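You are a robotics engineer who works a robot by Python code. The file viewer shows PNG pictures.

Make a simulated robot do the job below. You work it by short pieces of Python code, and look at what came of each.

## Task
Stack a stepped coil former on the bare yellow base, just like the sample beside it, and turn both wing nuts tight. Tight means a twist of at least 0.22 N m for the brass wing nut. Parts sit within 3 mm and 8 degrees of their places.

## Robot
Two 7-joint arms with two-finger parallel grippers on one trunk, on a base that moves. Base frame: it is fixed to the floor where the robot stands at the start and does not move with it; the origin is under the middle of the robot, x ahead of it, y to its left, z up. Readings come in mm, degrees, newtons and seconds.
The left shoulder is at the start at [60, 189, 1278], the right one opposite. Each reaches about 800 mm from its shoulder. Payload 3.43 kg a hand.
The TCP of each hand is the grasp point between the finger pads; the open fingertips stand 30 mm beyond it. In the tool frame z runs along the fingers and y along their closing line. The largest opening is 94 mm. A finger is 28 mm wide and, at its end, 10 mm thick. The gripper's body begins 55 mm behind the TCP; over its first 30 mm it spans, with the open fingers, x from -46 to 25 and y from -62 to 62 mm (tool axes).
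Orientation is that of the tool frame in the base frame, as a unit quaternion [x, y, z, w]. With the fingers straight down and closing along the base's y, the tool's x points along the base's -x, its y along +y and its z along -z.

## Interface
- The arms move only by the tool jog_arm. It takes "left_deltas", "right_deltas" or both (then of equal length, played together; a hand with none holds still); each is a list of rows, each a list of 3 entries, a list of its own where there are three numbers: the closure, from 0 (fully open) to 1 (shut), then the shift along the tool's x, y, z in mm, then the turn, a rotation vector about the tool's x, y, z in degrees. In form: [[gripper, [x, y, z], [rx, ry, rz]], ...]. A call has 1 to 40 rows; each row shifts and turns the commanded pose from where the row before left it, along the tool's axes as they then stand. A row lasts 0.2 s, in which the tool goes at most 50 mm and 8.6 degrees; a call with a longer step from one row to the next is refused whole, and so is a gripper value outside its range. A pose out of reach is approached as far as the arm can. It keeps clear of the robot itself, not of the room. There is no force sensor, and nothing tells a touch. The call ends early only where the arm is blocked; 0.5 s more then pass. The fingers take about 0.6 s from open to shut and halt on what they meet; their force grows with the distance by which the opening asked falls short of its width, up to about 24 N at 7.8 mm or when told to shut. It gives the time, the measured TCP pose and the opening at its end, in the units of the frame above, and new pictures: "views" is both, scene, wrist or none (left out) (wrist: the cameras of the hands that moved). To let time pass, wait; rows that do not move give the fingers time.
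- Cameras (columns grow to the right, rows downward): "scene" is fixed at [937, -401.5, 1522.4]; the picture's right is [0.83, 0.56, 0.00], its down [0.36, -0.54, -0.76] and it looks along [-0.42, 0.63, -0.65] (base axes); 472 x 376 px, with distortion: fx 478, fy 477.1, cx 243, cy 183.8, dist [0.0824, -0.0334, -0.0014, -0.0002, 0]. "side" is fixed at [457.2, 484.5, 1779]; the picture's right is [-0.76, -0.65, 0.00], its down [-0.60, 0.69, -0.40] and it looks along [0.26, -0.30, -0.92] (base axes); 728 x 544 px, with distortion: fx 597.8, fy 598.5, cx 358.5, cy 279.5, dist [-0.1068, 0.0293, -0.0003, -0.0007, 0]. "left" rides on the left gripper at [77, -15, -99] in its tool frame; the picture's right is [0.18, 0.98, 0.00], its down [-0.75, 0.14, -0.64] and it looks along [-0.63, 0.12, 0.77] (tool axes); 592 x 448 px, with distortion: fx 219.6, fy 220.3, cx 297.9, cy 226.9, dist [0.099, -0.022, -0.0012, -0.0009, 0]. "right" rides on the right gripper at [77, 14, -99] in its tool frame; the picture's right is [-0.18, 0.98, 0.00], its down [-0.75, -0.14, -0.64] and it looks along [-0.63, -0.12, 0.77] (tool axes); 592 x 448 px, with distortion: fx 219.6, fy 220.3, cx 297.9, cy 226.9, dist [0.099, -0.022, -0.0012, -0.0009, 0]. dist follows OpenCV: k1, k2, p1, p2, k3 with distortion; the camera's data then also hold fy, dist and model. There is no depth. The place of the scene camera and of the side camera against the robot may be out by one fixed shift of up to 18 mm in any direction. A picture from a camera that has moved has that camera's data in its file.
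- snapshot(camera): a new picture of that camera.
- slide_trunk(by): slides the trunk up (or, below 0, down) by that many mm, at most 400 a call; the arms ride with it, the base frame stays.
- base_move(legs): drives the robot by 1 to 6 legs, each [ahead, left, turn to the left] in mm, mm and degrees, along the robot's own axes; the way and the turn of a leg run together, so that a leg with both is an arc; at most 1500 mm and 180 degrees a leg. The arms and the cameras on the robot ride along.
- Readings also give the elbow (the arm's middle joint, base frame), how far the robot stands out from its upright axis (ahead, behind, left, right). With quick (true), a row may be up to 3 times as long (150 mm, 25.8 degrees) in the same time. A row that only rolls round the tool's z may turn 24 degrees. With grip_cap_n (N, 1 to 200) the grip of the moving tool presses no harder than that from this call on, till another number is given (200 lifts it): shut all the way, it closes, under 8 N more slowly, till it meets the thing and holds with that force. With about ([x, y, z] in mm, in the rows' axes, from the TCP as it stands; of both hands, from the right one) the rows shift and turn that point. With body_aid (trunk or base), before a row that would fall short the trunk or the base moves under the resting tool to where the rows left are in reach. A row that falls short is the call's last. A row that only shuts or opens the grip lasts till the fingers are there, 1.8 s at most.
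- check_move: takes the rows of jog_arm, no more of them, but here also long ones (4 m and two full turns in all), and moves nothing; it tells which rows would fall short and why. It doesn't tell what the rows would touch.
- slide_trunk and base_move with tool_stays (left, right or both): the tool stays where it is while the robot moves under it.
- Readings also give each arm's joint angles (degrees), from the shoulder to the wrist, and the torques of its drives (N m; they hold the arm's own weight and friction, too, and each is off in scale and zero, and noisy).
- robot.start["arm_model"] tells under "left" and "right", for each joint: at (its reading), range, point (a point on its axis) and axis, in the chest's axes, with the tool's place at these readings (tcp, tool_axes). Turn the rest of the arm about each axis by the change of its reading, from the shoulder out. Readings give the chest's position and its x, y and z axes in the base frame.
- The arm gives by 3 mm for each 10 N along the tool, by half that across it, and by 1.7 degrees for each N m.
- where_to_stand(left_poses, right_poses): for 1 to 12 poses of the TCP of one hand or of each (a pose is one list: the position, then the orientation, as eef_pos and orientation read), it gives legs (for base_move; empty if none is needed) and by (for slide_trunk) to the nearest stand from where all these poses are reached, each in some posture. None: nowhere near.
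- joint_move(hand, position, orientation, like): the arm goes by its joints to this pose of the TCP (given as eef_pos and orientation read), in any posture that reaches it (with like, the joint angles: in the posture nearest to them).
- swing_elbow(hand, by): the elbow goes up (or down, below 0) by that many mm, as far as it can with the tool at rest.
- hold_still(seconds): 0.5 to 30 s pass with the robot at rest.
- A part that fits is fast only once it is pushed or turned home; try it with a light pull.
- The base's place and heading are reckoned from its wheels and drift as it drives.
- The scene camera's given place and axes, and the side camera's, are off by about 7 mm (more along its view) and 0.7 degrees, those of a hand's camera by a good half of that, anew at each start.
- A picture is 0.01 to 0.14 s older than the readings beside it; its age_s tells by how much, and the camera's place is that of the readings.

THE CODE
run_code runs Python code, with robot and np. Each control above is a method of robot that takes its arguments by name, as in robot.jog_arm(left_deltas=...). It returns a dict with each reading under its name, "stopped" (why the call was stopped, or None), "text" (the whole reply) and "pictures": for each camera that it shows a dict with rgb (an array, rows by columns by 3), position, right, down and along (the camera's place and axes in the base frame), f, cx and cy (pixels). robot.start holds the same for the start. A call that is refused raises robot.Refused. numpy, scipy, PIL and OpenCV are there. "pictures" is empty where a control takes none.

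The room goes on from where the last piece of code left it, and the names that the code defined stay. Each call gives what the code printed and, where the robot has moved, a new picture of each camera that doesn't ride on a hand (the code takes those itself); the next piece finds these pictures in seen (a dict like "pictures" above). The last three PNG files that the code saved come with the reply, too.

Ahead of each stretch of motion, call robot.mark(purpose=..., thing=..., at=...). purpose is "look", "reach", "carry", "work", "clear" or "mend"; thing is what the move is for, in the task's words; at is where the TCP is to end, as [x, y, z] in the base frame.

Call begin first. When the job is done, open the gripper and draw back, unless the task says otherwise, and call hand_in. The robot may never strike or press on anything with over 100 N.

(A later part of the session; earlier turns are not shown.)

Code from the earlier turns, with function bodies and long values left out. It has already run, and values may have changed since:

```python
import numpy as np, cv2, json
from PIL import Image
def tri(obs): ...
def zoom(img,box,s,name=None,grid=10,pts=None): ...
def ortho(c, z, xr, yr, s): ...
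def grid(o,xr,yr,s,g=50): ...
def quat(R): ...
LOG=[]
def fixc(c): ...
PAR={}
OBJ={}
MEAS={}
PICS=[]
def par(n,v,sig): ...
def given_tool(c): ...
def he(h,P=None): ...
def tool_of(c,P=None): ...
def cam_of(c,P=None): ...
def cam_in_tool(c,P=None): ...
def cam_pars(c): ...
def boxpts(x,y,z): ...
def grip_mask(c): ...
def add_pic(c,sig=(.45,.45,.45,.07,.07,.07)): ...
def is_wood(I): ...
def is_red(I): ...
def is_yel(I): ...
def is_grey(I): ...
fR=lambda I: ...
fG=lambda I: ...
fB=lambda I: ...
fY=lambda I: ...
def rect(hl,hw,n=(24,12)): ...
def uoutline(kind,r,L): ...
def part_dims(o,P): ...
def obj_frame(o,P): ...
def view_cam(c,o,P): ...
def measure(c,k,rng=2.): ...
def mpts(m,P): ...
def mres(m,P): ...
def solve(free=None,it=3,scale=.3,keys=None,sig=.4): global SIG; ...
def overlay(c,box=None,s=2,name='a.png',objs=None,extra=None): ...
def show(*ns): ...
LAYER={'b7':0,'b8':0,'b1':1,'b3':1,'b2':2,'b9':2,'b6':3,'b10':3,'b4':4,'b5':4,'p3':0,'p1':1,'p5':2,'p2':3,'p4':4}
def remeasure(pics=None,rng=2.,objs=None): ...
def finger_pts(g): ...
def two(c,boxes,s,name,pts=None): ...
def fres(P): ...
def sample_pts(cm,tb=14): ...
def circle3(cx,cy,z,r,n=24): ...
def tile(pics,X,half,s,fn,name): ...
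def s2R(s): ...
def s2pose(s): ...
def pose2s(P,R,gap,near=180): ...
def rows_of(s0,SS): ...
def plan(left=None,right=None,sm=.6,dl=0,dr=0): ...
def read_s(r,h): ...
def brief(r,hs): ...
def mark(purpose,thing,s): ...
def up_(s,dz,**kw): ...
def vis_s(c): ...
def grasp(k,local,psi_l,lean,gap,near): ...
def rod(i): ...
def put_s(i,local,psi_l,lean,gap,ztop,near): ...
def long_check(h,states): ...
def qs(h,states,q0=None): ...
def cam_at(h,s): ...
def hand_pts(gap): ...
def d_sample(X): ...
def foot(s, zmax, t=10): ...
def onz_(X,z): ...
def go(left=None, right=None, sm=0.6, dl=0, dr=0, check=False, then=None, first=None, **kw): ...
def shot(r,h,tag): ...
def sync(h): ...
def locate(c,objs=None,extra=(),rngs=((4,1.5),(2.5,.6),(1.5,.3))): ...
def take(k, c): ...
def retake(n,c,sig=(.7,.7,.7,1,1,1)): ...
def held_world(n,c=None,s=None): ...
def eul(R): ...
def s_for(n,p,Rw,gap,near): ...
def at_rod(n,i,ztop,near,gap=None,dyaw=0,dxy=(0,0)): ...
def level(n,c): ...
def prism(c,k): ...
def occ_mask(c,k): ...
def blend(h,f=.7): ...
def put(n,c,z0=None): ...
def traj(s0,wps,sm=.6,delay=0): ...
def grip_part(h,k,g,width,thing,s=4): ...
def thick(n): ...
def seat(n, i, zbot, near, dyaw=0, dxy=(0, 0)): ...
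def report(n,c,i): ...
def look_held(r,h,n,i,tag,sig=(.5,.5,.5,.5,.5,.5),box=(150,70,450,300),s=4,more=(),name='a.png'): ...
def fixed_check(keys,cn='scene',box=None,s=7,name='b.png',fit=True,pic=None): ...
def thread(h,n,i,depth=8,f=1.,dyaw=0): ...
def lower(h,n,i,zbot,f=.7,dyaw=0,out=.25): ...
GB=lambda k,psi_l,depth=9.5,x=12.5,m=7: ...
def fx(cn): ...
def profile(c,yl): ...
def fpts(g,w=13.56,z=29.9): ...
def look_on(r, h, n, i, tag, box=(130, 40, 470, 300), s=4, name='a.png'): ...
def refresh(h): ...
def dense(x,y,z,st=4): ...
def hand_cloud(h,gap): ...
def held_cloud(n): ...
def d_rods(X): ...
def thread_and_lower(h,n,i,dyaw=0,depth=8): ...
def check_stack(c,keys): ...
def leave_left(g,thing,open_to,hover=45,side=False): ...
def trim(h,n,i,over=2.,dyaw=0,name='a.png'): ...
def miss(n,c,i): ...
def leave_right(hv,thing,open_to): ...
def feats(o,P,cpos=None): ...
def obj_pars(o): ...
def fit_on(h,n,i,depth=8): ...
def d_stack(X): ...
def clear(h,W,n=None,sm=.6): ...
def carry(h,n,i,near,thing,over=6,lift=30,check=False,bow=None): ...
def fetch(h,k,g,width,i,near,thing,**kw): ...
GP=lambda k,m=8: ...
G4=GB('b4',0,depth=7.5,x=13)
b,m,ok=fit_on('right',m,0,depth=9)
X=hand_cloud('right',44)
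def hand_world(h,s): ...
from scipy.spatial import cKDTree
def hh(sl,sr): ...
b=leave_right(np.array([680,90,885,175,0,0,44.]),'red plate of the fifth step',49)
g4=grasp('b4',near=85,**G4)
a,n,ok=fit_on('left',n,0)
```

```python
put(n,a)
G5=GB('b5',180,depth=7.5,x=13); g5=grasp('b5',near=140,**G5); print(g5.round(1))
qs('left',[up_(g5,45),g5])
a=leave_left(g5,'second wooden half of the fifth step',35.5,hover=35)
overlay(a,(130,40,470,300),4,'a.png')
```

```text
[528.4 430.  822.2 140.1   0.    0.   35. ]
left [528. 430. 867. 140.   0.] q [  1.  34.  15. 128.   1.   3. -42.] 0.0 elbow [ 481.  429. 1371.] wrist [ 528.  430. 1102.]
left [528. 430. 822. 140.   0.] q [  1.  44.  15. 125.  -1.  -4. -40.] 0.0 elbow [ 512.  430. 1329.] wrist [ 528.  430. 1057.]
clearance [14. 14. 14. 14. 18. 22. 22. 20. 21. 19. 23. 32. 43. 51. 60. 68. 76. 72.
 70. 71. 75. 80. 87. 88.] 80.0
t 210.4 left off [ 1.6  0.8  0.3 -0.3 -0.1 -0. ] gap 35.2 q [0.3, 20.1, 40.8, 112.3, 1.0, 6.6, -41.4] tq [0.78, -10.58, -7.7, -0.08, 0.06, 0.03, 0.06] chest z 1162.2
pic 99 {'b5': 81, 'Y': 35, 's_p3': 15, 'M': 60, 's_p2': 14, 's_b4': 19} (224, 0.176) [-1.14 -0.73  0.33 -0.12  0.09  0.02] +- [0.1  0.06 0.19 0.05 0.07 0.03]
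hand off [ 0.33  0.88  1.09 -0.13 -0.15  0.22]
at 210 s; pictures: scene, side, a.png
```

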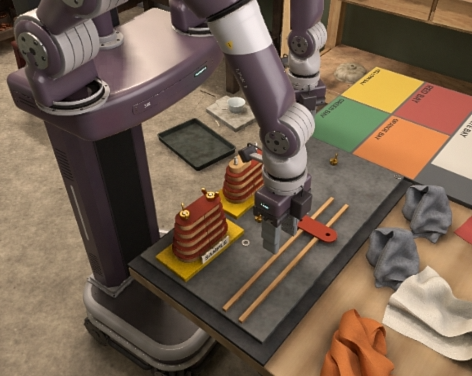

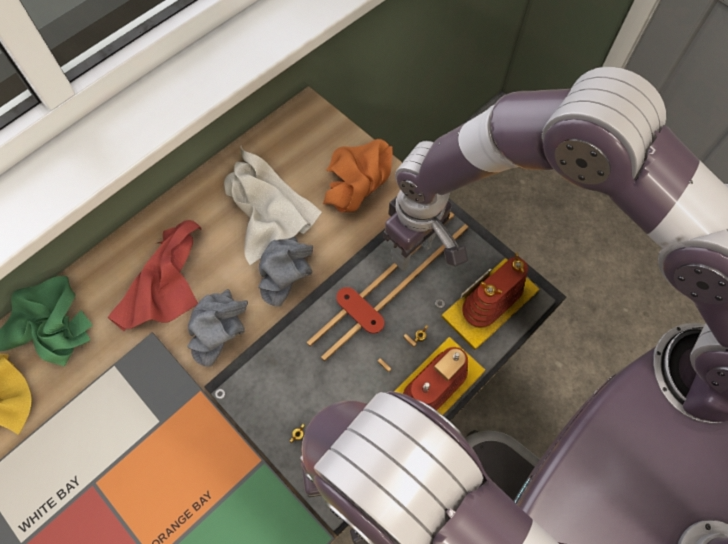

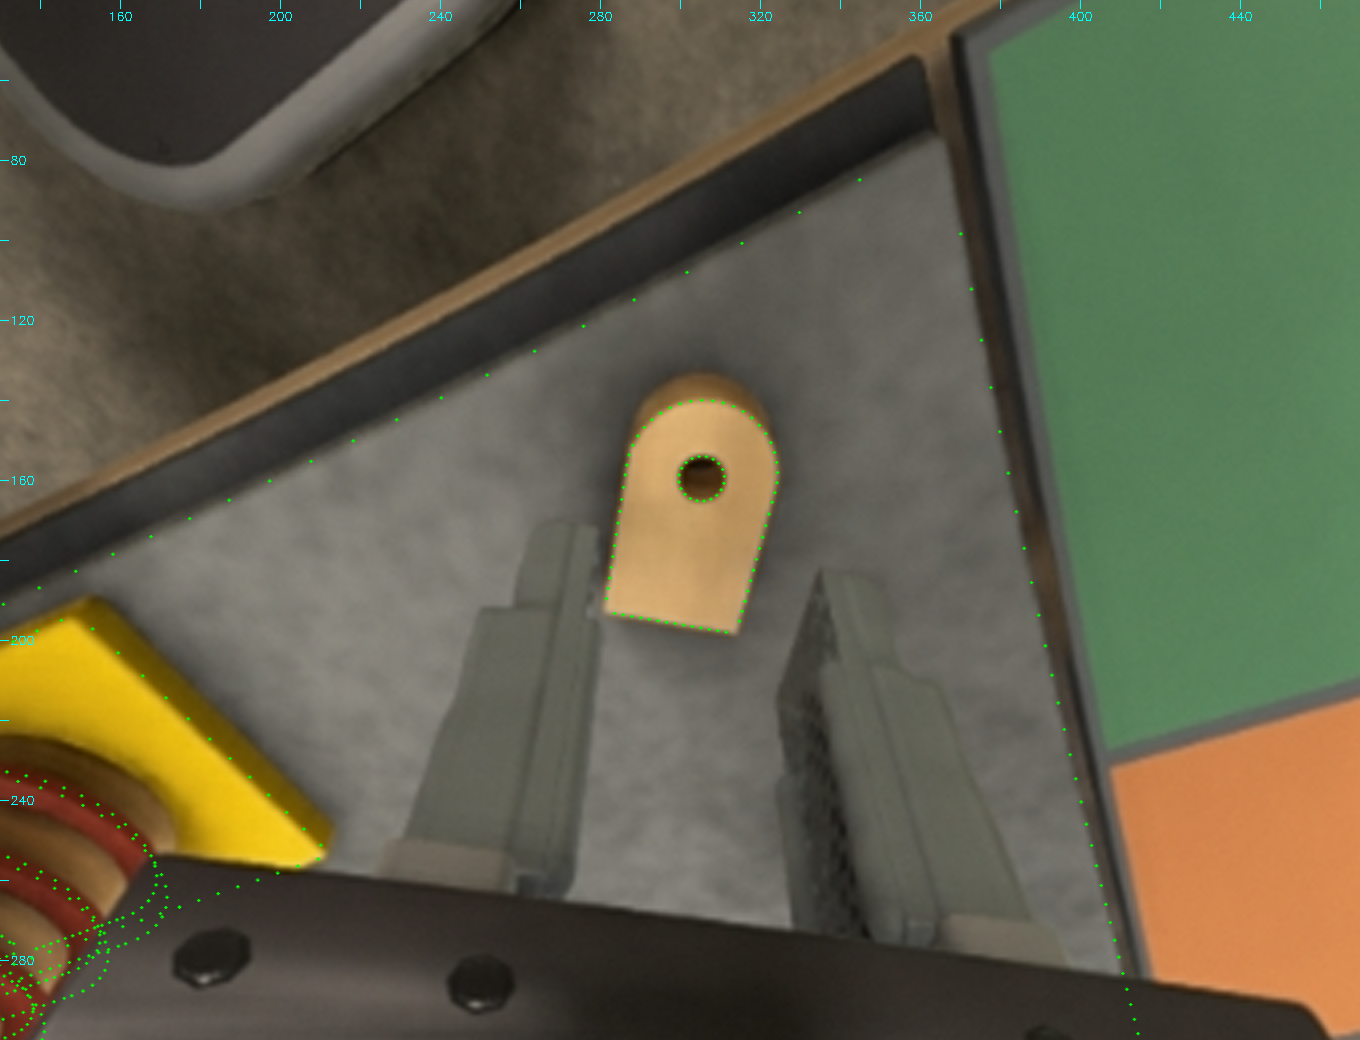

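```python
a,n=fetch('left','b5',g5,28,1,85,'second wooden half of the fifth step')
print('miss',miss(n,a,1))
```

```text
t 212.7 left off [-0.3 -0.2 -0.1  0.3  0.5  0.1] gap 27.4 q [-0.2, 25.6, 44.8, 106.8, -5.4, 2.9, -34.1] tq [0.99, -10.83, -8.01, -0.09, 0.11, -0.06, 0.16] chest z 1162.2
pic 100 {'Y': 21, 's_p3': 15, 'M': 45, 's_p5': 8, 'h_b5_100': 47} (136, 0.198) [-0.57  0.17  0.2   0.    0.   -0.03] +- [0.2  0.2  0.3  0.08 0.08 0.06]
part [517.98 438.3  830.6 ] [-39.95   0.7   -0.29] was [518.46 438.34 -39.94] [829.65] hand off [-0.56 -0.04 -1.03  0.34  0.51  0.1 ]
via 0.55 clearance rods, sample, stack [ 15.4 131.9  31.8]
t 215.6 left off [-1.6 -1.4  1.1 -0.3  0.1 -0.6] gap 27.4 q [-35.4, 13.6, 30.3, 110.1, -1.8, 25.8, -57.7] tq [1.33, -10.19, -8.74, -1.96, -0.01, 0.0, 0.15] chest z 1162.0
pic 101 {'p4': 123, 'Y': 39, 's_p3': 8, 'Q': 100, 'M': 41, 's_p5': 15, 's_p2': 25, 'h_b5_101': 36} (387, 0.129) [-0.1   0.08  0.07 -0.03  0.01  0.04] +- [0.15 0.14 0.25 0.05 0.06 0.03]
  hole-rod1 [-1.21 -1.11] over tip 6.66 over base 111.1
  ypr [-0.18  0.22  0.46] in hand [12.91  0.26 20.84  0.12  0.18 -0.  ] hand off [-1.42 -1.02  0.86 -0.18  0.04 -0.58]
miss 1.6413148434005889
at 216 s; pictures: scene, side, a.png, c.png
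```

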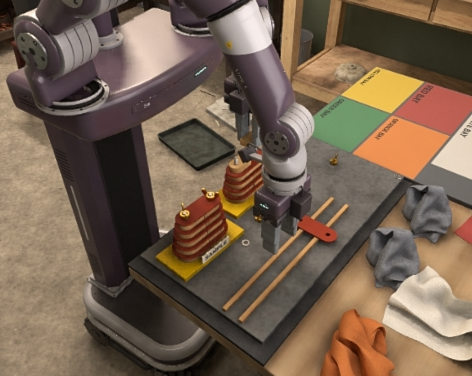

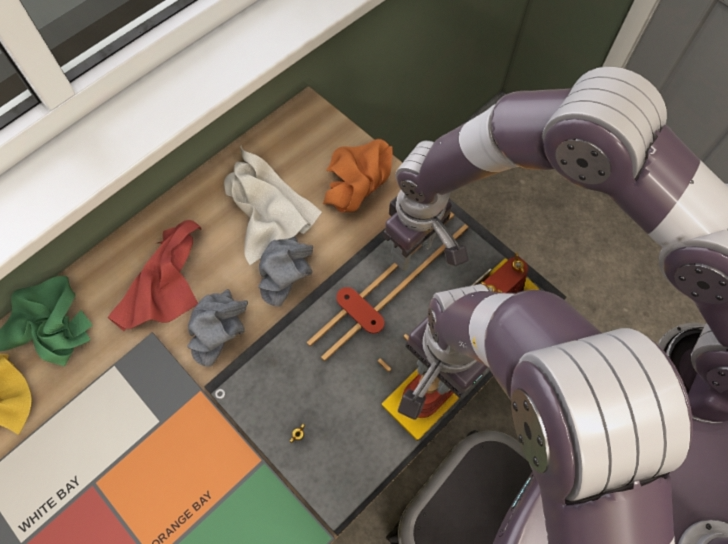

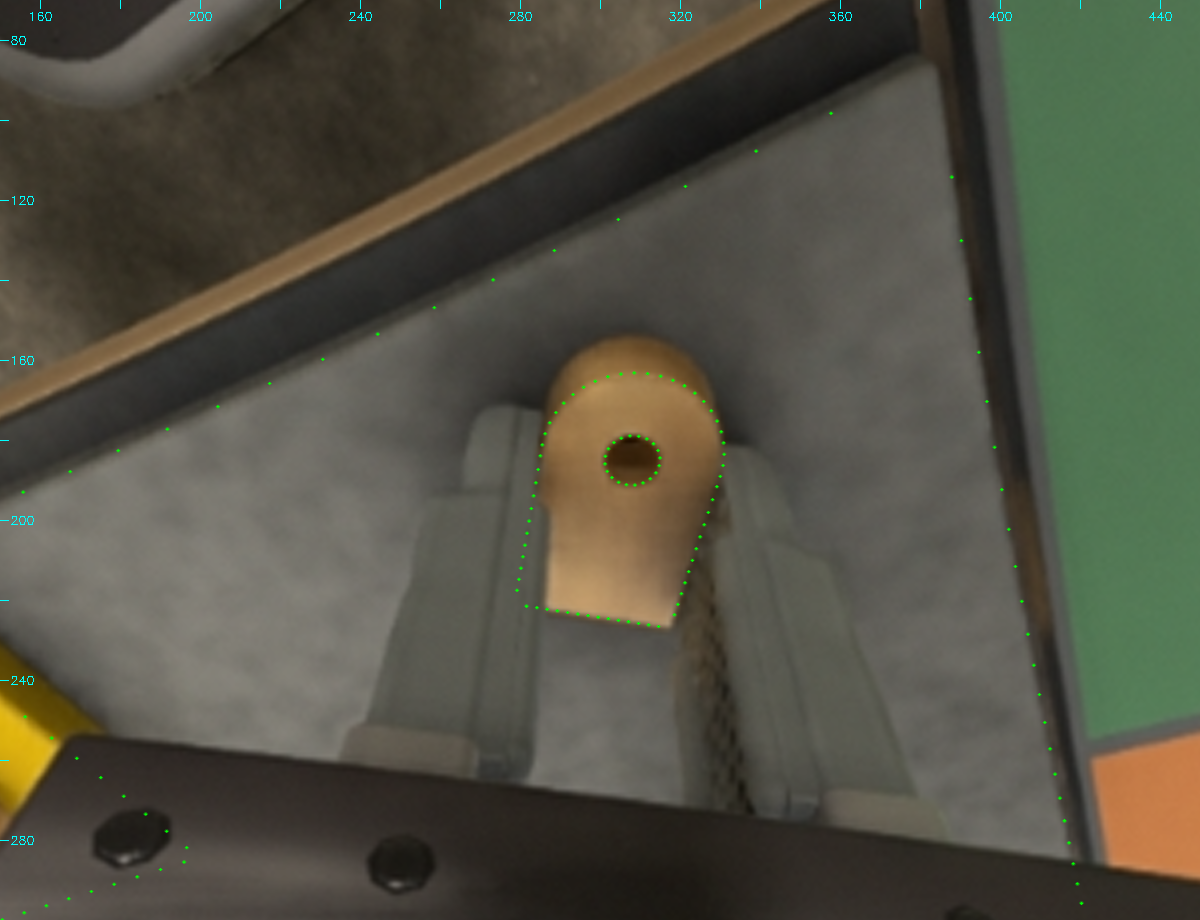

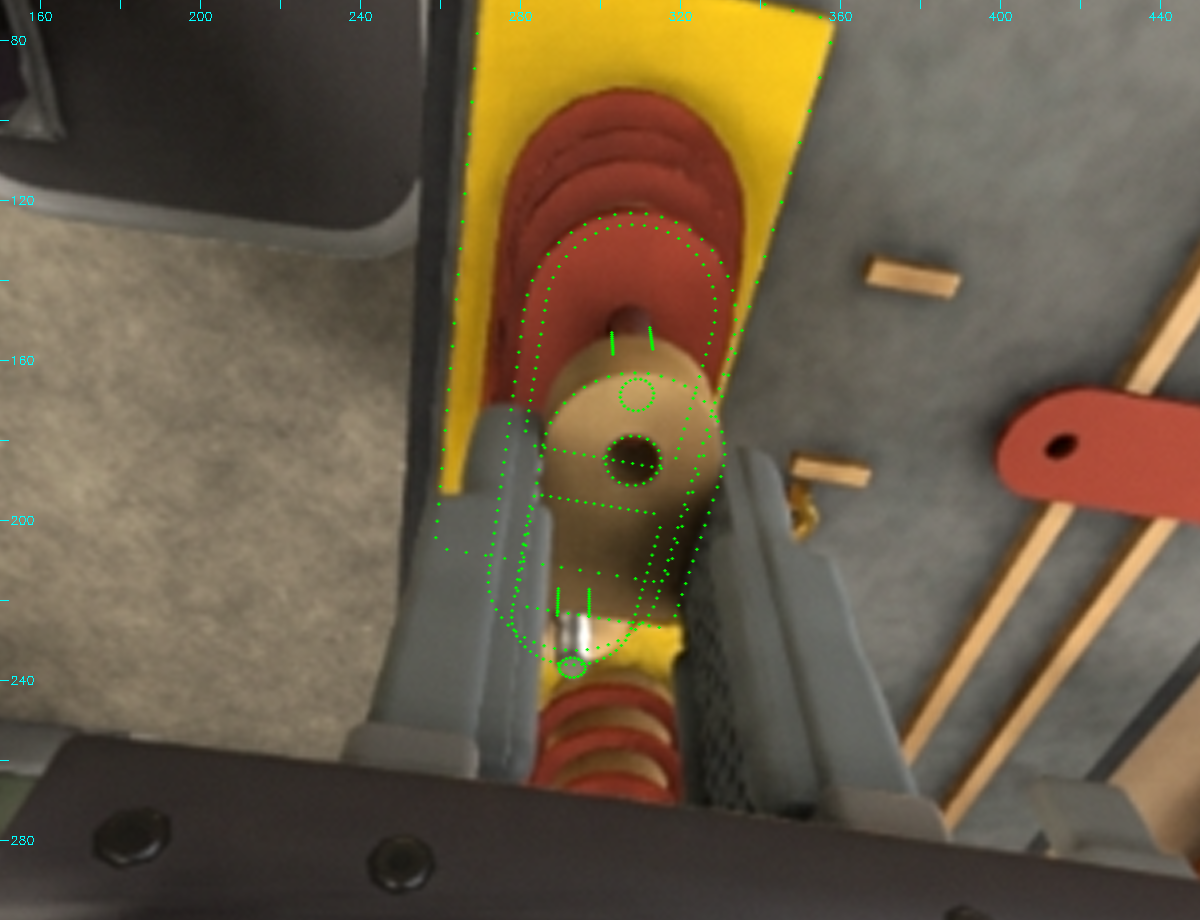

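```python
a,n,ok=fit_on('left',n,1); print(ok)
```

```text
t 216.7 left off [-0.9 -1.7  0.6 -0.2 -0.2  0. ] gap 27.4 q [-34.9, 14.3, 30.6, 109.8, -0.7, 25.3, -59.2] tq [1.7, -10.3, -8.36, -1.68, -0.01, -0.01, 0.19] chest z 1162.0
pic 102 {'p4': 123, 'Y': 38, 's_p1': 8, 'Q': 100, 'M': 39, 's_p5': 14, 's_p2': 24, 's_b4': 9, 'h_b5_102': 36} (391, 0.127) [0.21 0.61 0.31 0.04 0.01 0.04] +- [0.15 0.14 0.22 0.05 0.05 0.03]
  hole-rod1 [-0.44 -0.41] over tip 2.4 over base 106.83
  ypr [-0.09 -0.12 -0.13] in hand [ 1.286e+01  2.500e-01  2.087e+01  1.600e-01  2.000e-01 -1.000e-02] hand off [-0.43 -0.36 -0.04 -0.1  -0.13  0.09]
t 218.4 left off [-0.8  0.7  0.1 -0.3 -0.1  0. ] gap 27.4 q [-34.5, 15.7, 31.4, 109.3, -0.6, 23.6, -59.6] tq [1.91, -10.52, -8.48, -1.92, -0.17, 0.15, 0.23] chest z 1162.0
pic 103 {'p4': 122, 'Y': 37, 's_p3': 10, 's_p1': 8, 'Q': 96, 'M': 38, 's_p5': 14, 's_p2': 20, 's_b4': 14, 'h_b5_103': 14} (373, 0.126) [ 0.95 -0.14  0.28 -0.03  0.09  0.07] +- [0.13 0.13 0.2  0.05 0.05 0.03]
  hole-rod1 [1.08 0.8 ] over tip -8.05 over base 96.38
  ypr [-0.14 -0.13 -0.16] in hand [ 1.291e+01  4.200e-01  2.086e+01  1.900e-01  2.000e-01 -1.000e-02] hand off [ 0.9   0.78 -0.03 -0.14 -0.13  0.14]
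  outline px [0.11 0.32] 14 shift [ 0.05  0.17 -0.01  0.03  0.    0.  ]
t 220.0 left off [-1.2 -0.5 -0.3 -0.1 -0.2 -0.1] gap 27.4 q [-34.8, 18.6, 33.2, 108.0, -0.9, 20.1, -59.0] tq [1.26, -10.91, -8.49, -0.79, -0.02, 0.02, 0.2] chest z 1162.0
pic 104 {'p4': 119, 'Y': 35, 's_p3': 10, 'Q': 89, 'M': 32, 's_p5': 14, 's_p2': 17, 's_b4': 16, 'h_b5_104': 27} (359, 0.126) [ 0.73  0.2   0.31  0.    0.16 -0.01] +- [0.09 0.12 0.19 0.05 0.04 0.03]
  hole-rod1 [0.31 0.28] over tip -30.84 over base 73.6
  ypr [-0.08  0.41 -0.24] in hand [13.03  0.55 21.03  0.25  0.69 -0.04] hand off [ 0.15 -0.19 -0.24 -0.11 -0.08  0.18]
  outline px [0.18 0.32] 27 shift [ 0.12  0.13  0.17  0.06  0.49 -0.03]
  seat should be 73.6
True
at 220 s; pictures: scene, side, c.png, b.png, a.png
```

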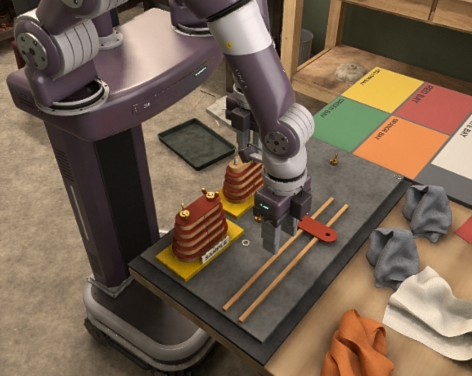

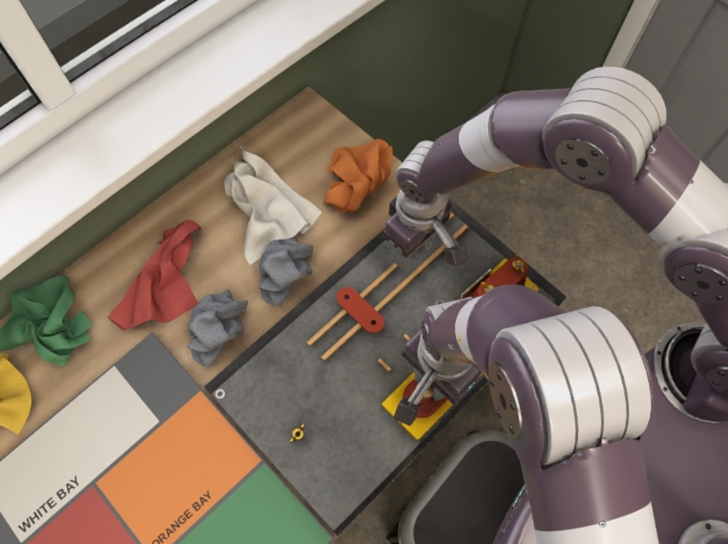

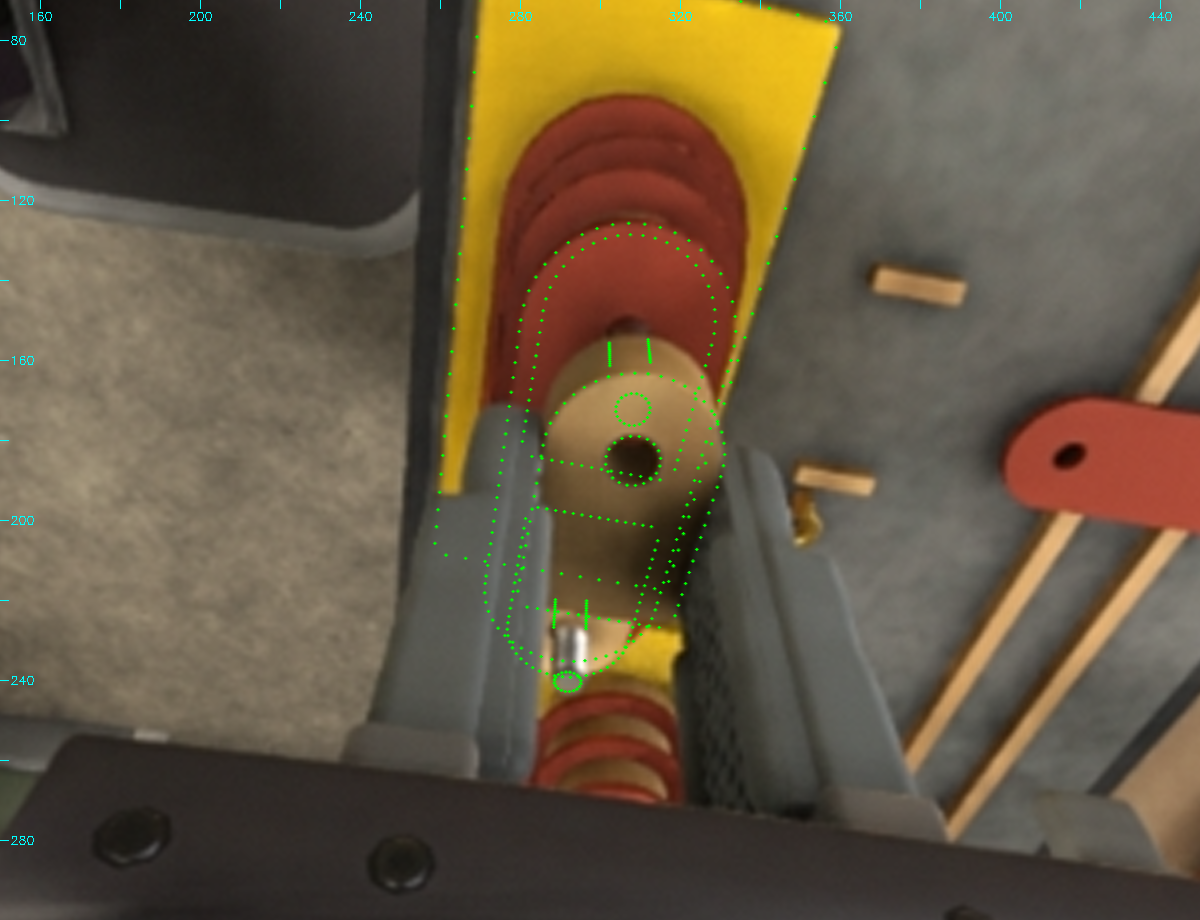

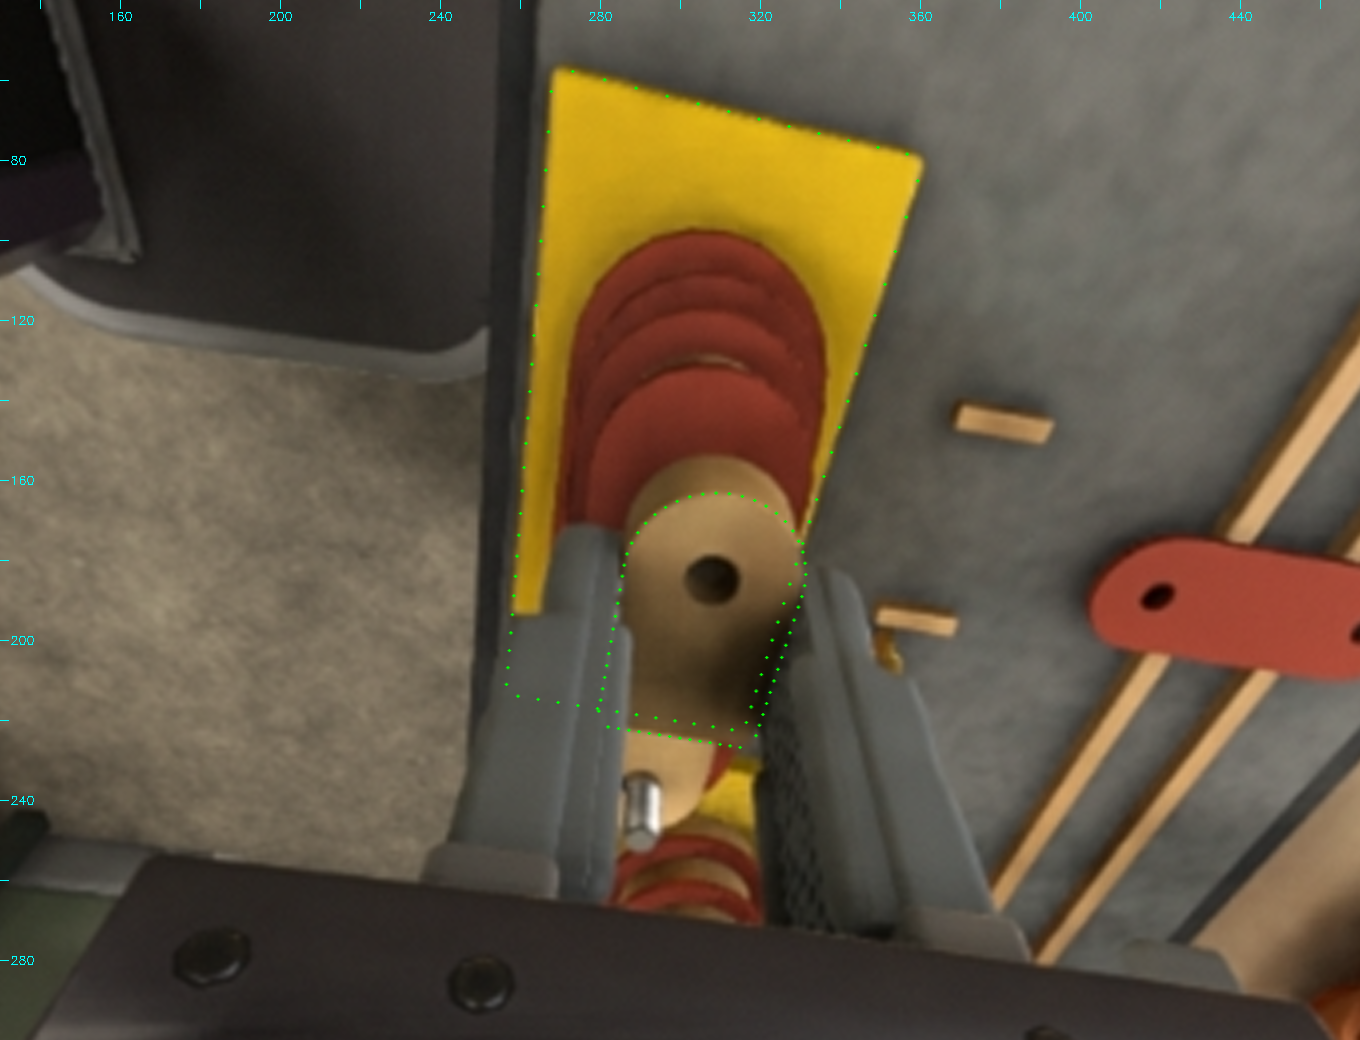

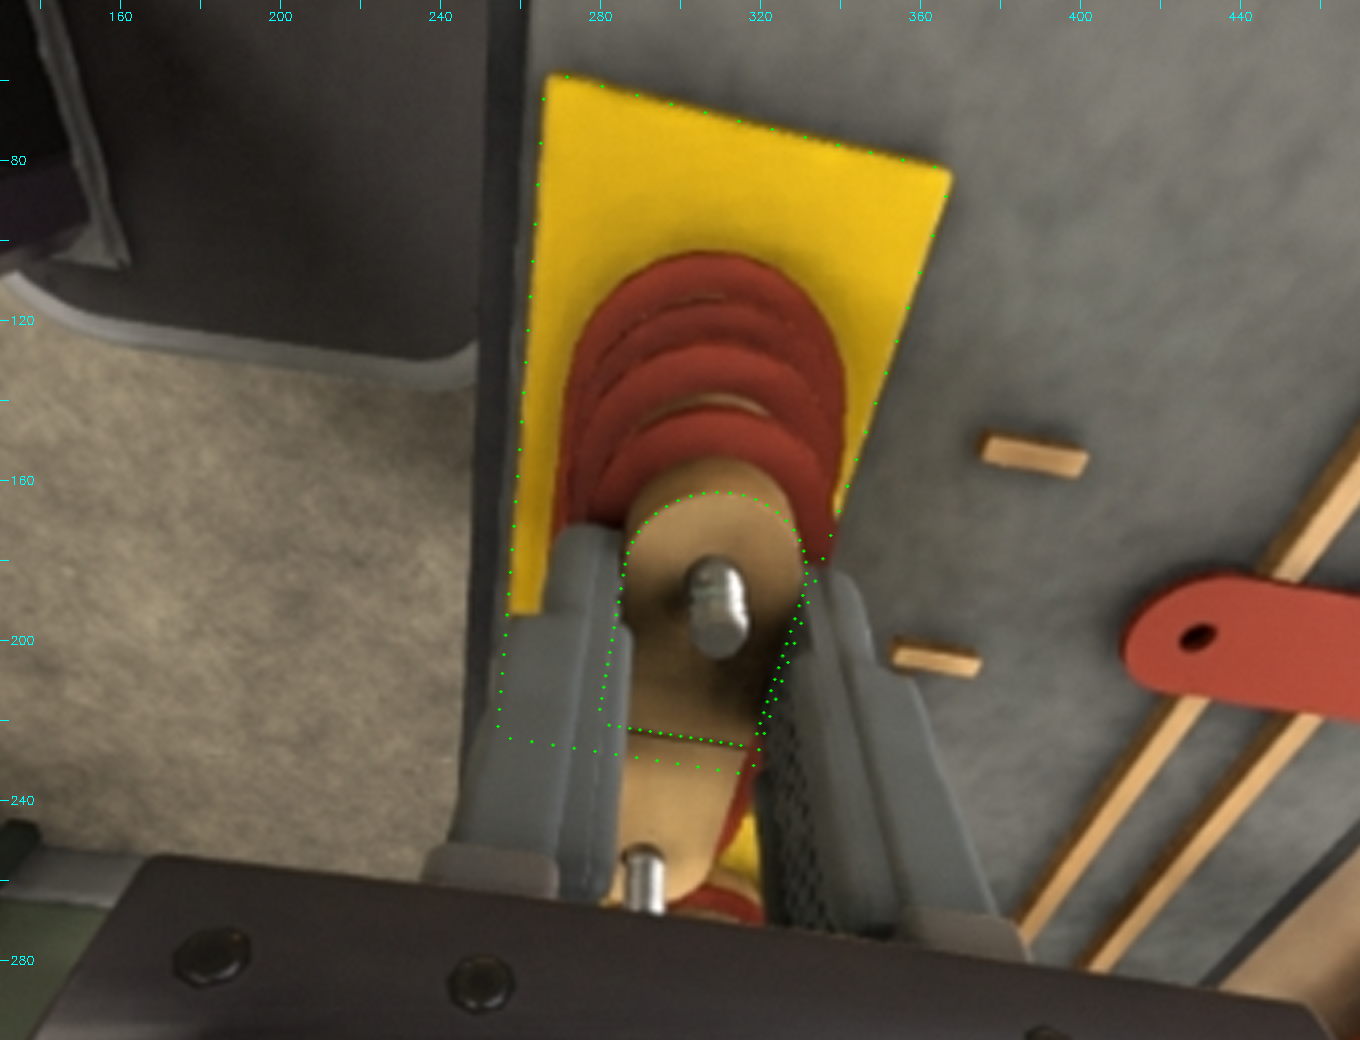

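```python
pts={'w1':(600,104,816.3),'w2':(772,460,816.3),'n1':(588,171,824),'n2':(630,423,824)}
BEST={}
for k,p in pts.items():
    L=[]
    for c in PICS:
        if c.name not in('left','right'): continue
        cc=cam_of(c); uv=cc.proj(np.array(p,float)); d=np.linalg.norm(cc.pos-p); q=(np.array(p)-cc.pos)@cc.R.T
        if q[2]>0 and q[0]**2+q[1]**2<2*q[2]**2 and 20<uv[0]<572 and 20<uv[1]<250:
            u,v=int(uv[0]),int(uv[1])
            ms=c.mask[v,u] if c.mask is not None else None
            L.append((d,c.id,c.name,c.tag,uv.round(0),ms))
    L.sort(key=lambda x:x[0]); BEST[k]=L
    print(k); 
    for l in L[:14]: print('  ',round(l[0]),*l[1:])
```

```text
w1
   148 29 right grip p3 [197.  35.] 0
   178 28 right pre p3 [211.  36.] 0
   187 43 left grip b1 [123. 151.] 0
   199 55 right wait [298.  25.] 0
   199 93 right wait [285.  33.] 0
   200 68 right again [298.  25.] 0
   211 16 left down b8 [463.  63.] 0
   222 42 left pre [159. 128.] 0
   282 15 left on rod b8 [399.  94.] 0
   302 14 left at tip b8 [389.  98.] 0
   303 98 left down b4 [357. 232.] 1
   312 13 left over rod b8 [384. 102.] 0
   319 38 left on rod b3 [354. 222.] 1
   320 97 left on rod b4 [353. 222.] 1
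w2
   179 82 left grip b10 [281. 229.] 0
   180 12 left grip b8 [420. 101.] 0
   215 81 left pre [286. 198.] 0
   217 57 left grip b9 [439. 241.] 0
   218 11 left pre b8 [387. 111.] 0
   248 56 left again [417. 212.] 0
   249 47 left pre [416. 212.] 0
   262 70 right grip p5 [568. 208.] 0
   268 75 left again [ 67. 135.] 0
   268 67 left pre [ 67. 136.] 0
   272 69 right pre p5 [548. 195.] 0
   283 17 left pre b7 [415. 241.] 0
   412 8 left trunk [154. 239.] 1
   495 4 left base [186. 197.] 1
n1
   148 43 left grip b1 [230. 151.] 0
   174 16 left down b8 [360.  71.] 0
   181 32 right down p3 [168. 126.] 0
   186 61 left down b9 [197.  26.] 0
   189 42 left pre [245. 127.] 0
   191 66 left down b2 [206. 100.] 0
   193 54 right down p1 [177. 120.] 0
   200 69 right pre p5 [21. 24.] 0
   211 80 left down b6 [215.  97.] 0
   211 73 right down p5 [187. 112.] 0
   212 39 left down b3 [380. 221.] 1
   227 92 right down p2 [196. 108.] 0
   239 46 left down b1 [361. 246.] 1
   243 60 left on rod b9 [222.  27.] 0
n2
   140 76 left grip b6 [239. 137.] 0
   143 36 left grip b3 [413. 118.] 0
   154 18 left grip b7 [435. 121.] 0
   160 12 left grip b8 [210. 200.] 0
   181 95 left grip b4 [521. 135.] 0
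   186 35 left again [388.  99.] 0
   186 25 left pre b3 [389.  99.] 0
   187 75 left again [251. 113.] 0
   187 67 left pre [250. 114.] 0
   194 17 left pre b7 [404. 106.] 0
   200 82 left grip b10 [496. 200.] 0
   201 11 left pre b8 [225. 189.] 1
   215 94 left again [473. 117.] 0
   215 87 left pre [473. 116.] 0
at 220 s; pictures: none, as the robot has not moved
```

```python
def crop(cid,p,half=30,s=6):
    c=LOG[cid]; uv=cam_of(c).proj(np.array(p,float)); u,v=int(round(uv[0])),int(round(uv[1]))
    o=zoom(c.rgb,(u-half,v-half,u+half,v+half),s,grid=10); cv2.putText(o,str(cid),(o.shape[1]-40,o.shape[0]-8),0,.6,(255,255,0),2); return o
def sheet(L,name,cols=4):
    while len(L)%cols: L.append(np.zeros_like(L[0]))
    Image.fromarray(np.vstack([np.hstack(L[i:i+cols]) for i in range(0,len(L),cols)])).save(name)
sheet([crop(i,pts['w1']) for i in (29,28,43,93)]+[crop(i,pts['w2']) for i in (12,81,11,57)],'a.png')
sheet([crop(i,pts['n2'],36,5) for i in (76,36,18,12,95,35,75,82)]+[crop(i,pts['n1'],36,5) for i in (43,16,32,66)],'b.png')
xr,yr=(700,860),(380,540)
Image.fromarray(np.hstack([grid(ortho(cam_of(LOG[i]),816,xr,yr,4),xr,yr,4,10) for i in (11,81)])).save('c.png')
```

```text
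at 220 s; pictures: a.png, b.png, c.png
```

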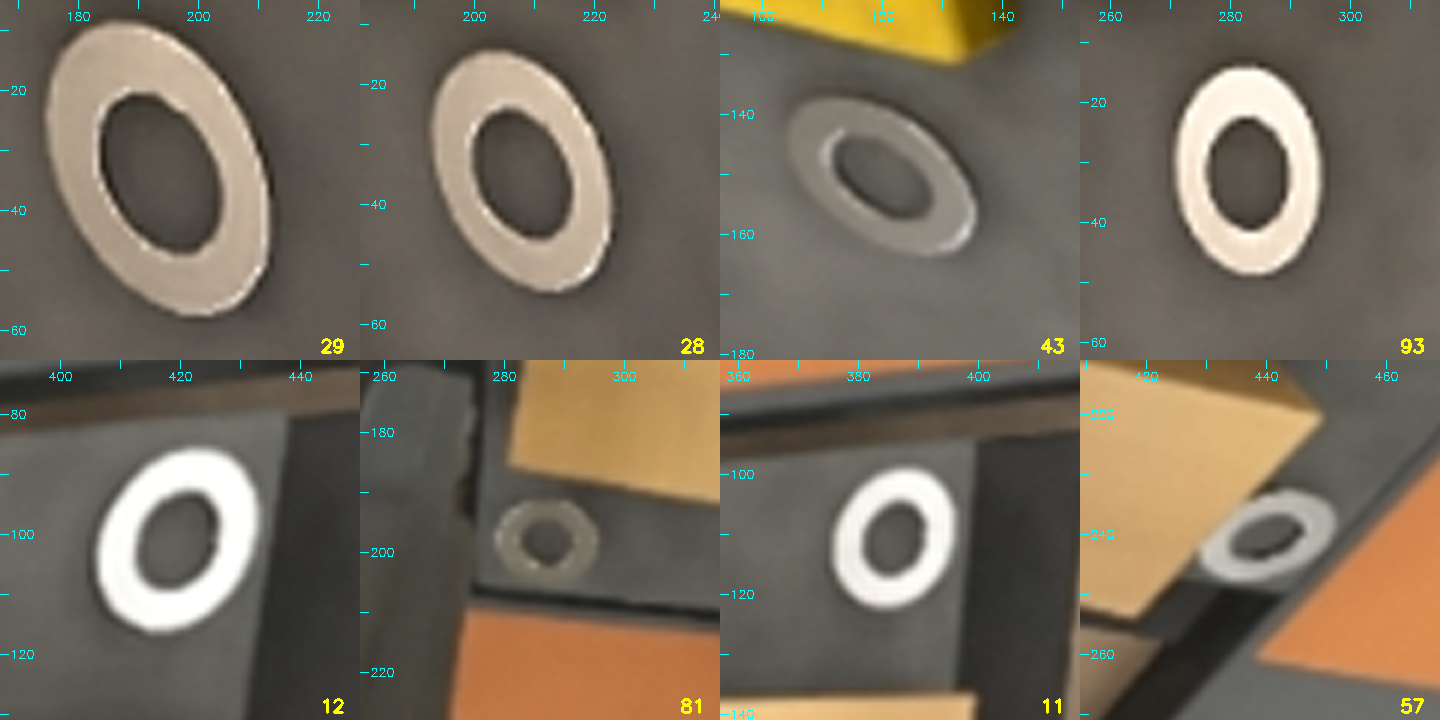

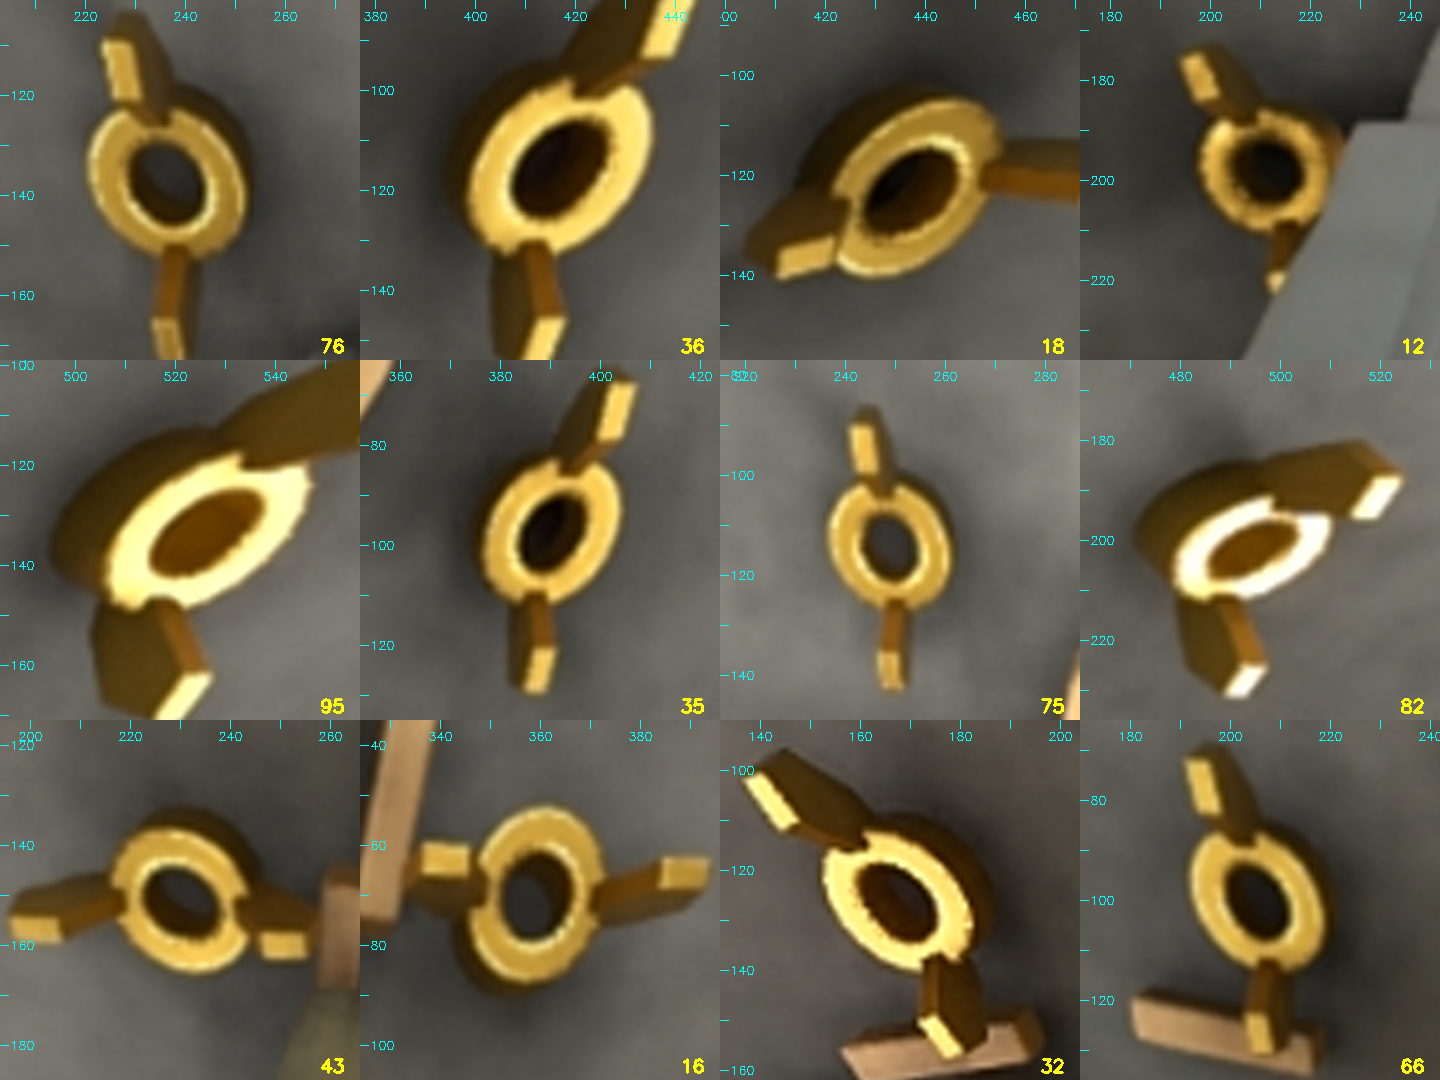

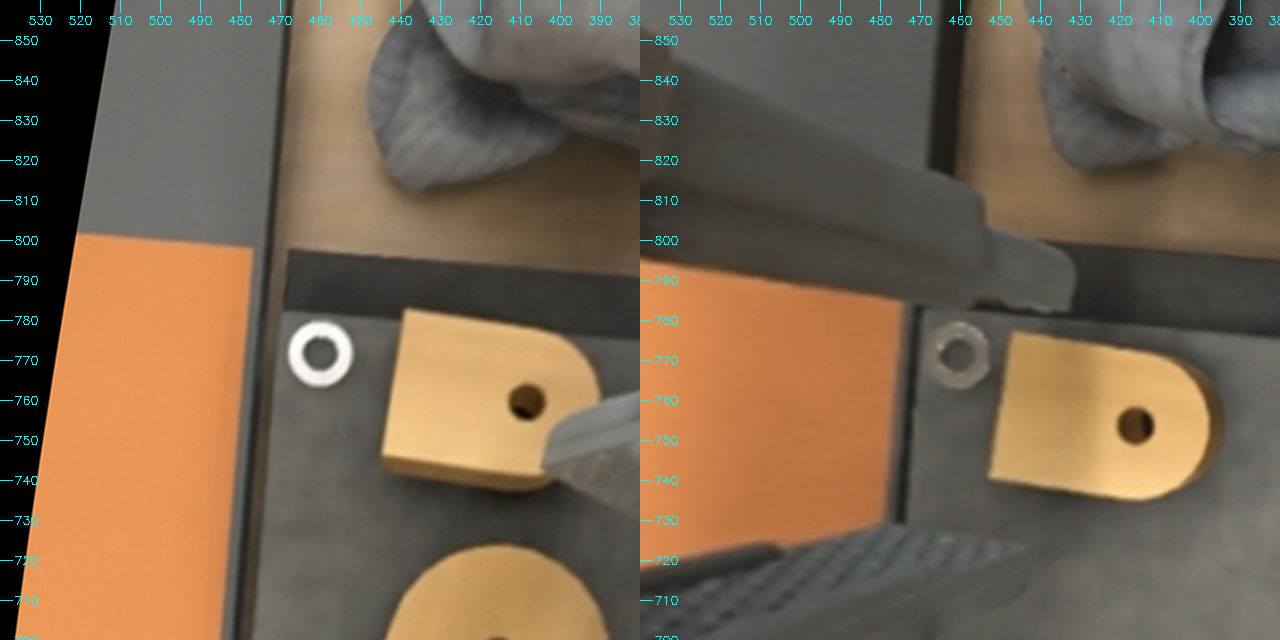

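```python
par('dimw',[8,4.2],[.5,.5]); par('zw',PAR['zm'][0]+1.6,2.)
par('w1',[600.5,104.8,0],[3,3,.01]); par('w2',[772,460,0],[3,3,.01])
for k in('w1','w2'): OBJ[k]=dict(kind='w',k=5,pose=k,z='zw',on=False)
WP={'w1':(29,28,43,55,93,68,42,16),'w2':(12,81,11,57,56,47)}
for rng in (5,3,1.5):
    for k in WP:
        for i in WP[k]: measure(LOG[i],k,rng)
    keys=[(i,k) for k in WP for i in WP[k] if (i,k) in MEAS]
    print(solve(free=['w1','w2','zw','dimw'],keys=keys,it=3)); show('w1','w2','zw','dimw')
for kk in keys: print(kk,MEAS[kk]['ok'].sum(),np.percentile(np.abs(mres(MEAS[kk],PAR)),[50,80]).round(2))
print(PAR['zm'],PAR['M'],PAR['dimm'])
# height of the coloured tile
print(tri([(cam_of(LOG[i]),cam_of(LOG[i]).proj(np.array(p,float))) for i,p in((11,(798,477,816)),(57,(798,477,816)))]))
```

```text
(712, 0.383)
w1 [599.66 103.11   0.  ] +- [0.03 0.04 0.01]
w2 [771.31 459.97   0.  ] +- [0.04 0.04 0.01]
zw [817.] +- [0.06]
dimw [7.84 4.17] +- [0.02 0.02]
(725, 0.139)
w1 [599.56 102.97   0.  ] +- [0.02 0.02 0.01]
w2 [771.25 459.95  -0.  ] +- [0.04 0.03 0.01]
zw [817.08] +- [0.05]
dimw [7.93 4.34] +- [0.01 0.02]
(724, 0.14)
w1 [599.56 102.97   0.  ] +- [0.02 0.02 0.01]
w2 [771.25 459.95  -0.  ] +- [0.04 0.03 0.01]
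zw [817.09] +- [0.05]
dimw [7.94 4.35] +- [0.01 0.02]
(29, 'w1') 52 [0.14 0.22]
(28, 'w1') 52 [0.13 0.27]
(43, 'w1') 52 [0.14 0.22]
(55, 'w1') 52 [0.18 0.28]
(93, 'w1') 52 [0.13 0.23]
(68, 'w1') 52 [0.12 0.28]
(42, 'w1') 52 [0.12 0.24]
(16, 'w1') 52 [0.2  0.31]
(12, 'w2') 52 [0.12 0.22]
(81, 'w2') 48 [0.29 0.42]
(11, 'w2') 52 [0.08 0.13]
(57, 'w2') 52 [0.13 0.3 ]
(56, 'w2') 52 [0.14 0.26]
(47, 'w2') 52 [0.18 0.26]
[814.74732956] [616.60068769 218.20679667  85.20052607] [265.03907491 144.97102727]
(array([798., 477., 816.]), [array([ 0., -0.]), array([-0.,  0.])])
at 220 s; pictures: none, as the robot has not moved
```

```python
for k in('w1','w2'): OBJ[k]['on']=True
LAYER.update(w1=5,w2=5)
ZW=817.0
gw2=np.r_[PAR['w2'][:2],ZW,40,0,0,24]
qs('left',[up_(gw2,30),gw2])
print(robot.start['arm_model']['left'])
# triangulate the orange tile's corner
Image.fromarray(np.hstack([crop(11,(798,477,816),30,7),crop(81,(785,475,816),30,7),crop(12,(798,477,816),30,7)])).save('a.png')
```

```text
left [771. 460. 847.  40.   0.] q [   4.   61.   15.   57.    0.   47. -144.] 0.0 elbow [ 551.  446. 1243.] wrist [ 771.  460. 1082.]
left [771. 460. 817.  40.   0.] q [   4.   66.   15.   55.    0.   45. -144.] 0.0 elbow [ 556.  446. 1219.] wrist [ 771.  460. 1052.]
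{'at': [34.17, 28.83, 17.34, 100.29, 0.0, 33.53, -34.17], 'range': [[-129.0, 129.0], [-18.0, 155.0], [-26.0, 95.0], [2.0, 147.0], [-164.0, 164.0], [-115.0, 55.0], [-172.0, 172.0]], 'point': [[58.5, 187.6, -99.3], [58.4, 187.4, 0.7], [121.5, 230.3, 139.9], [236.1, 308.0, 225.0], [299.6, 351.2, 172.2], [383.9, 408.4, 19.0], [384.0, 408.5, -51.0]], 'axis': [[-0.0013, -0.0011, 1.0], [-0.5616, 0.8274, 0.0002], [-0.5616, 0.8274, 0.0002], [-0.5616, 0.8274, 0.0002], [-0.4582, -0.3112, 0.8326], [-0.5616, 0.8274, 0.0002], [-0.0014, -0.0012, 1.0]], 'slides': [False, False, False, False, False, False, False], 'tcp': [384.2, 408.6, -186.0], 'tool_axes': [[-1.0, 0.0, -0.0014], [0.0, 1.0, 0.0012], [0.0014, 0.0012, -1.0]]}
at 220 s; pictures: a.png
```

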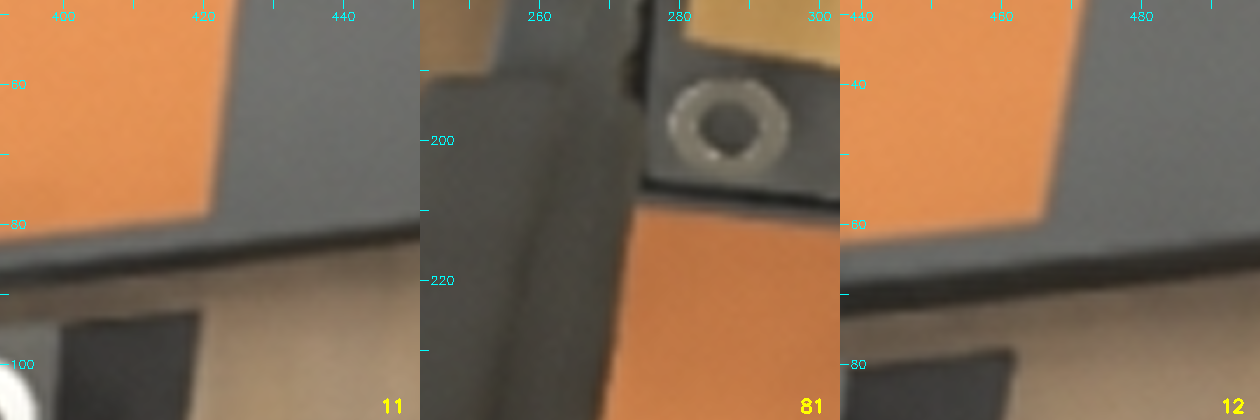

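```python
X,e=tri([(cam_of(LOG[11]),(420.7,78.5)),(cam_of(LOG[12]),(466.1,59))]); print(X,e)
sheet([crop(i,X,20,9) for i in (11,12,56,57)],'a.png')
for i in (56,57): print(cam_of(LOG[i]).proj(X))
```

```text
[800.5917974  477.62406876 811.54685479] [array([-0. , -0.1]), array([0. , 0.2])]
[418.40369468 232.46699858]
[439.29704781 261.60182814]
at 220 s; pictures: a.png
```

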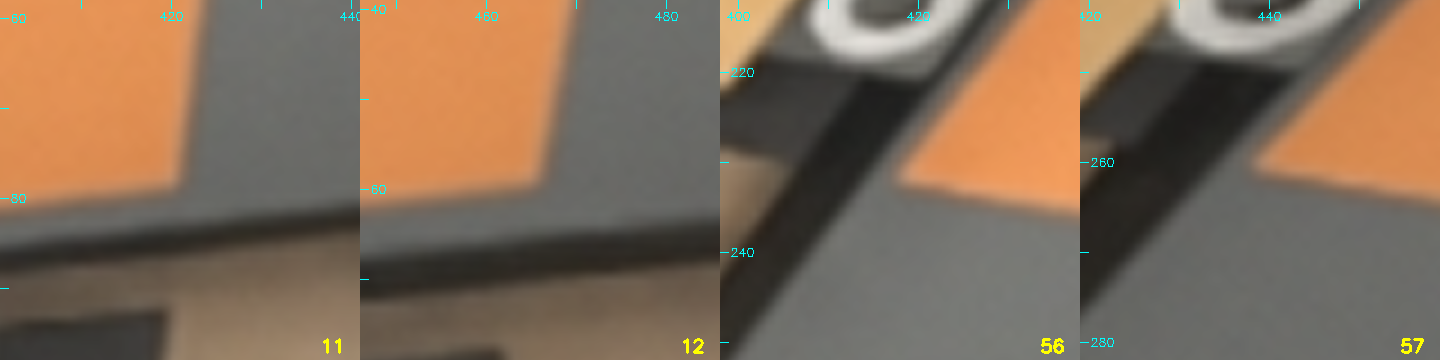

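```python
X,e=tri([(cam_of(LOG[11]),(420.7,78.5)),(cam_of(LOG[12]),(466.1,59.4)),(cam_of(LOG[56]),(417.5,232.2)),(cam_of(LOG[57]),(438,260.8))]); print(X,e)
```

```text
[801.63023558 477.82710273 809.8526337 ] [array([ 0.1, -0. ]), array([-0.4,  0.1]), array([-0., -0.]), array([-0. ,  0.2])]
at 220 s; pictures: none, as the robot has not moved
```

```python
put(n,a); OBJ['R']['z0']=93
a=leave_left(gw2,'washer for the left rod',35.5,hover=28)
overlay(a,(170,70,430,270),5,'a.png')
```

```text
clearance [ 14.  14.  14.  12.  16.  14.  17.  22.  38.  58.  79.  98. 118. 136.
 149. 156. 163. 171. 181. 191. 201. 212. 224. 236.] 111.0
t 224.0 left off [-0.1  0.1 -0.5  0.3 -0.2  0.3] gap 24.2 q [3.5, 61.2, 14.3, 58.6, -0.3, 46.1, -143.1] tq [0.94, -17.9, -10.44, -2.97, -0.05, -0.04, 0.16] chest z 1161.8
pic 105 {'M': 14, 'w2': 52} (66, 0.085) [ 0.51  1.67 -0.57  0.02 -0.    0.02] +- [0.2  0.24 0.54 0.08 0.08 0.07]
hand off [ 0.75  1.83 -1.07  0.27 -0.15  0.4 ]
at 224 s; pictures: scene, side, a.png
```

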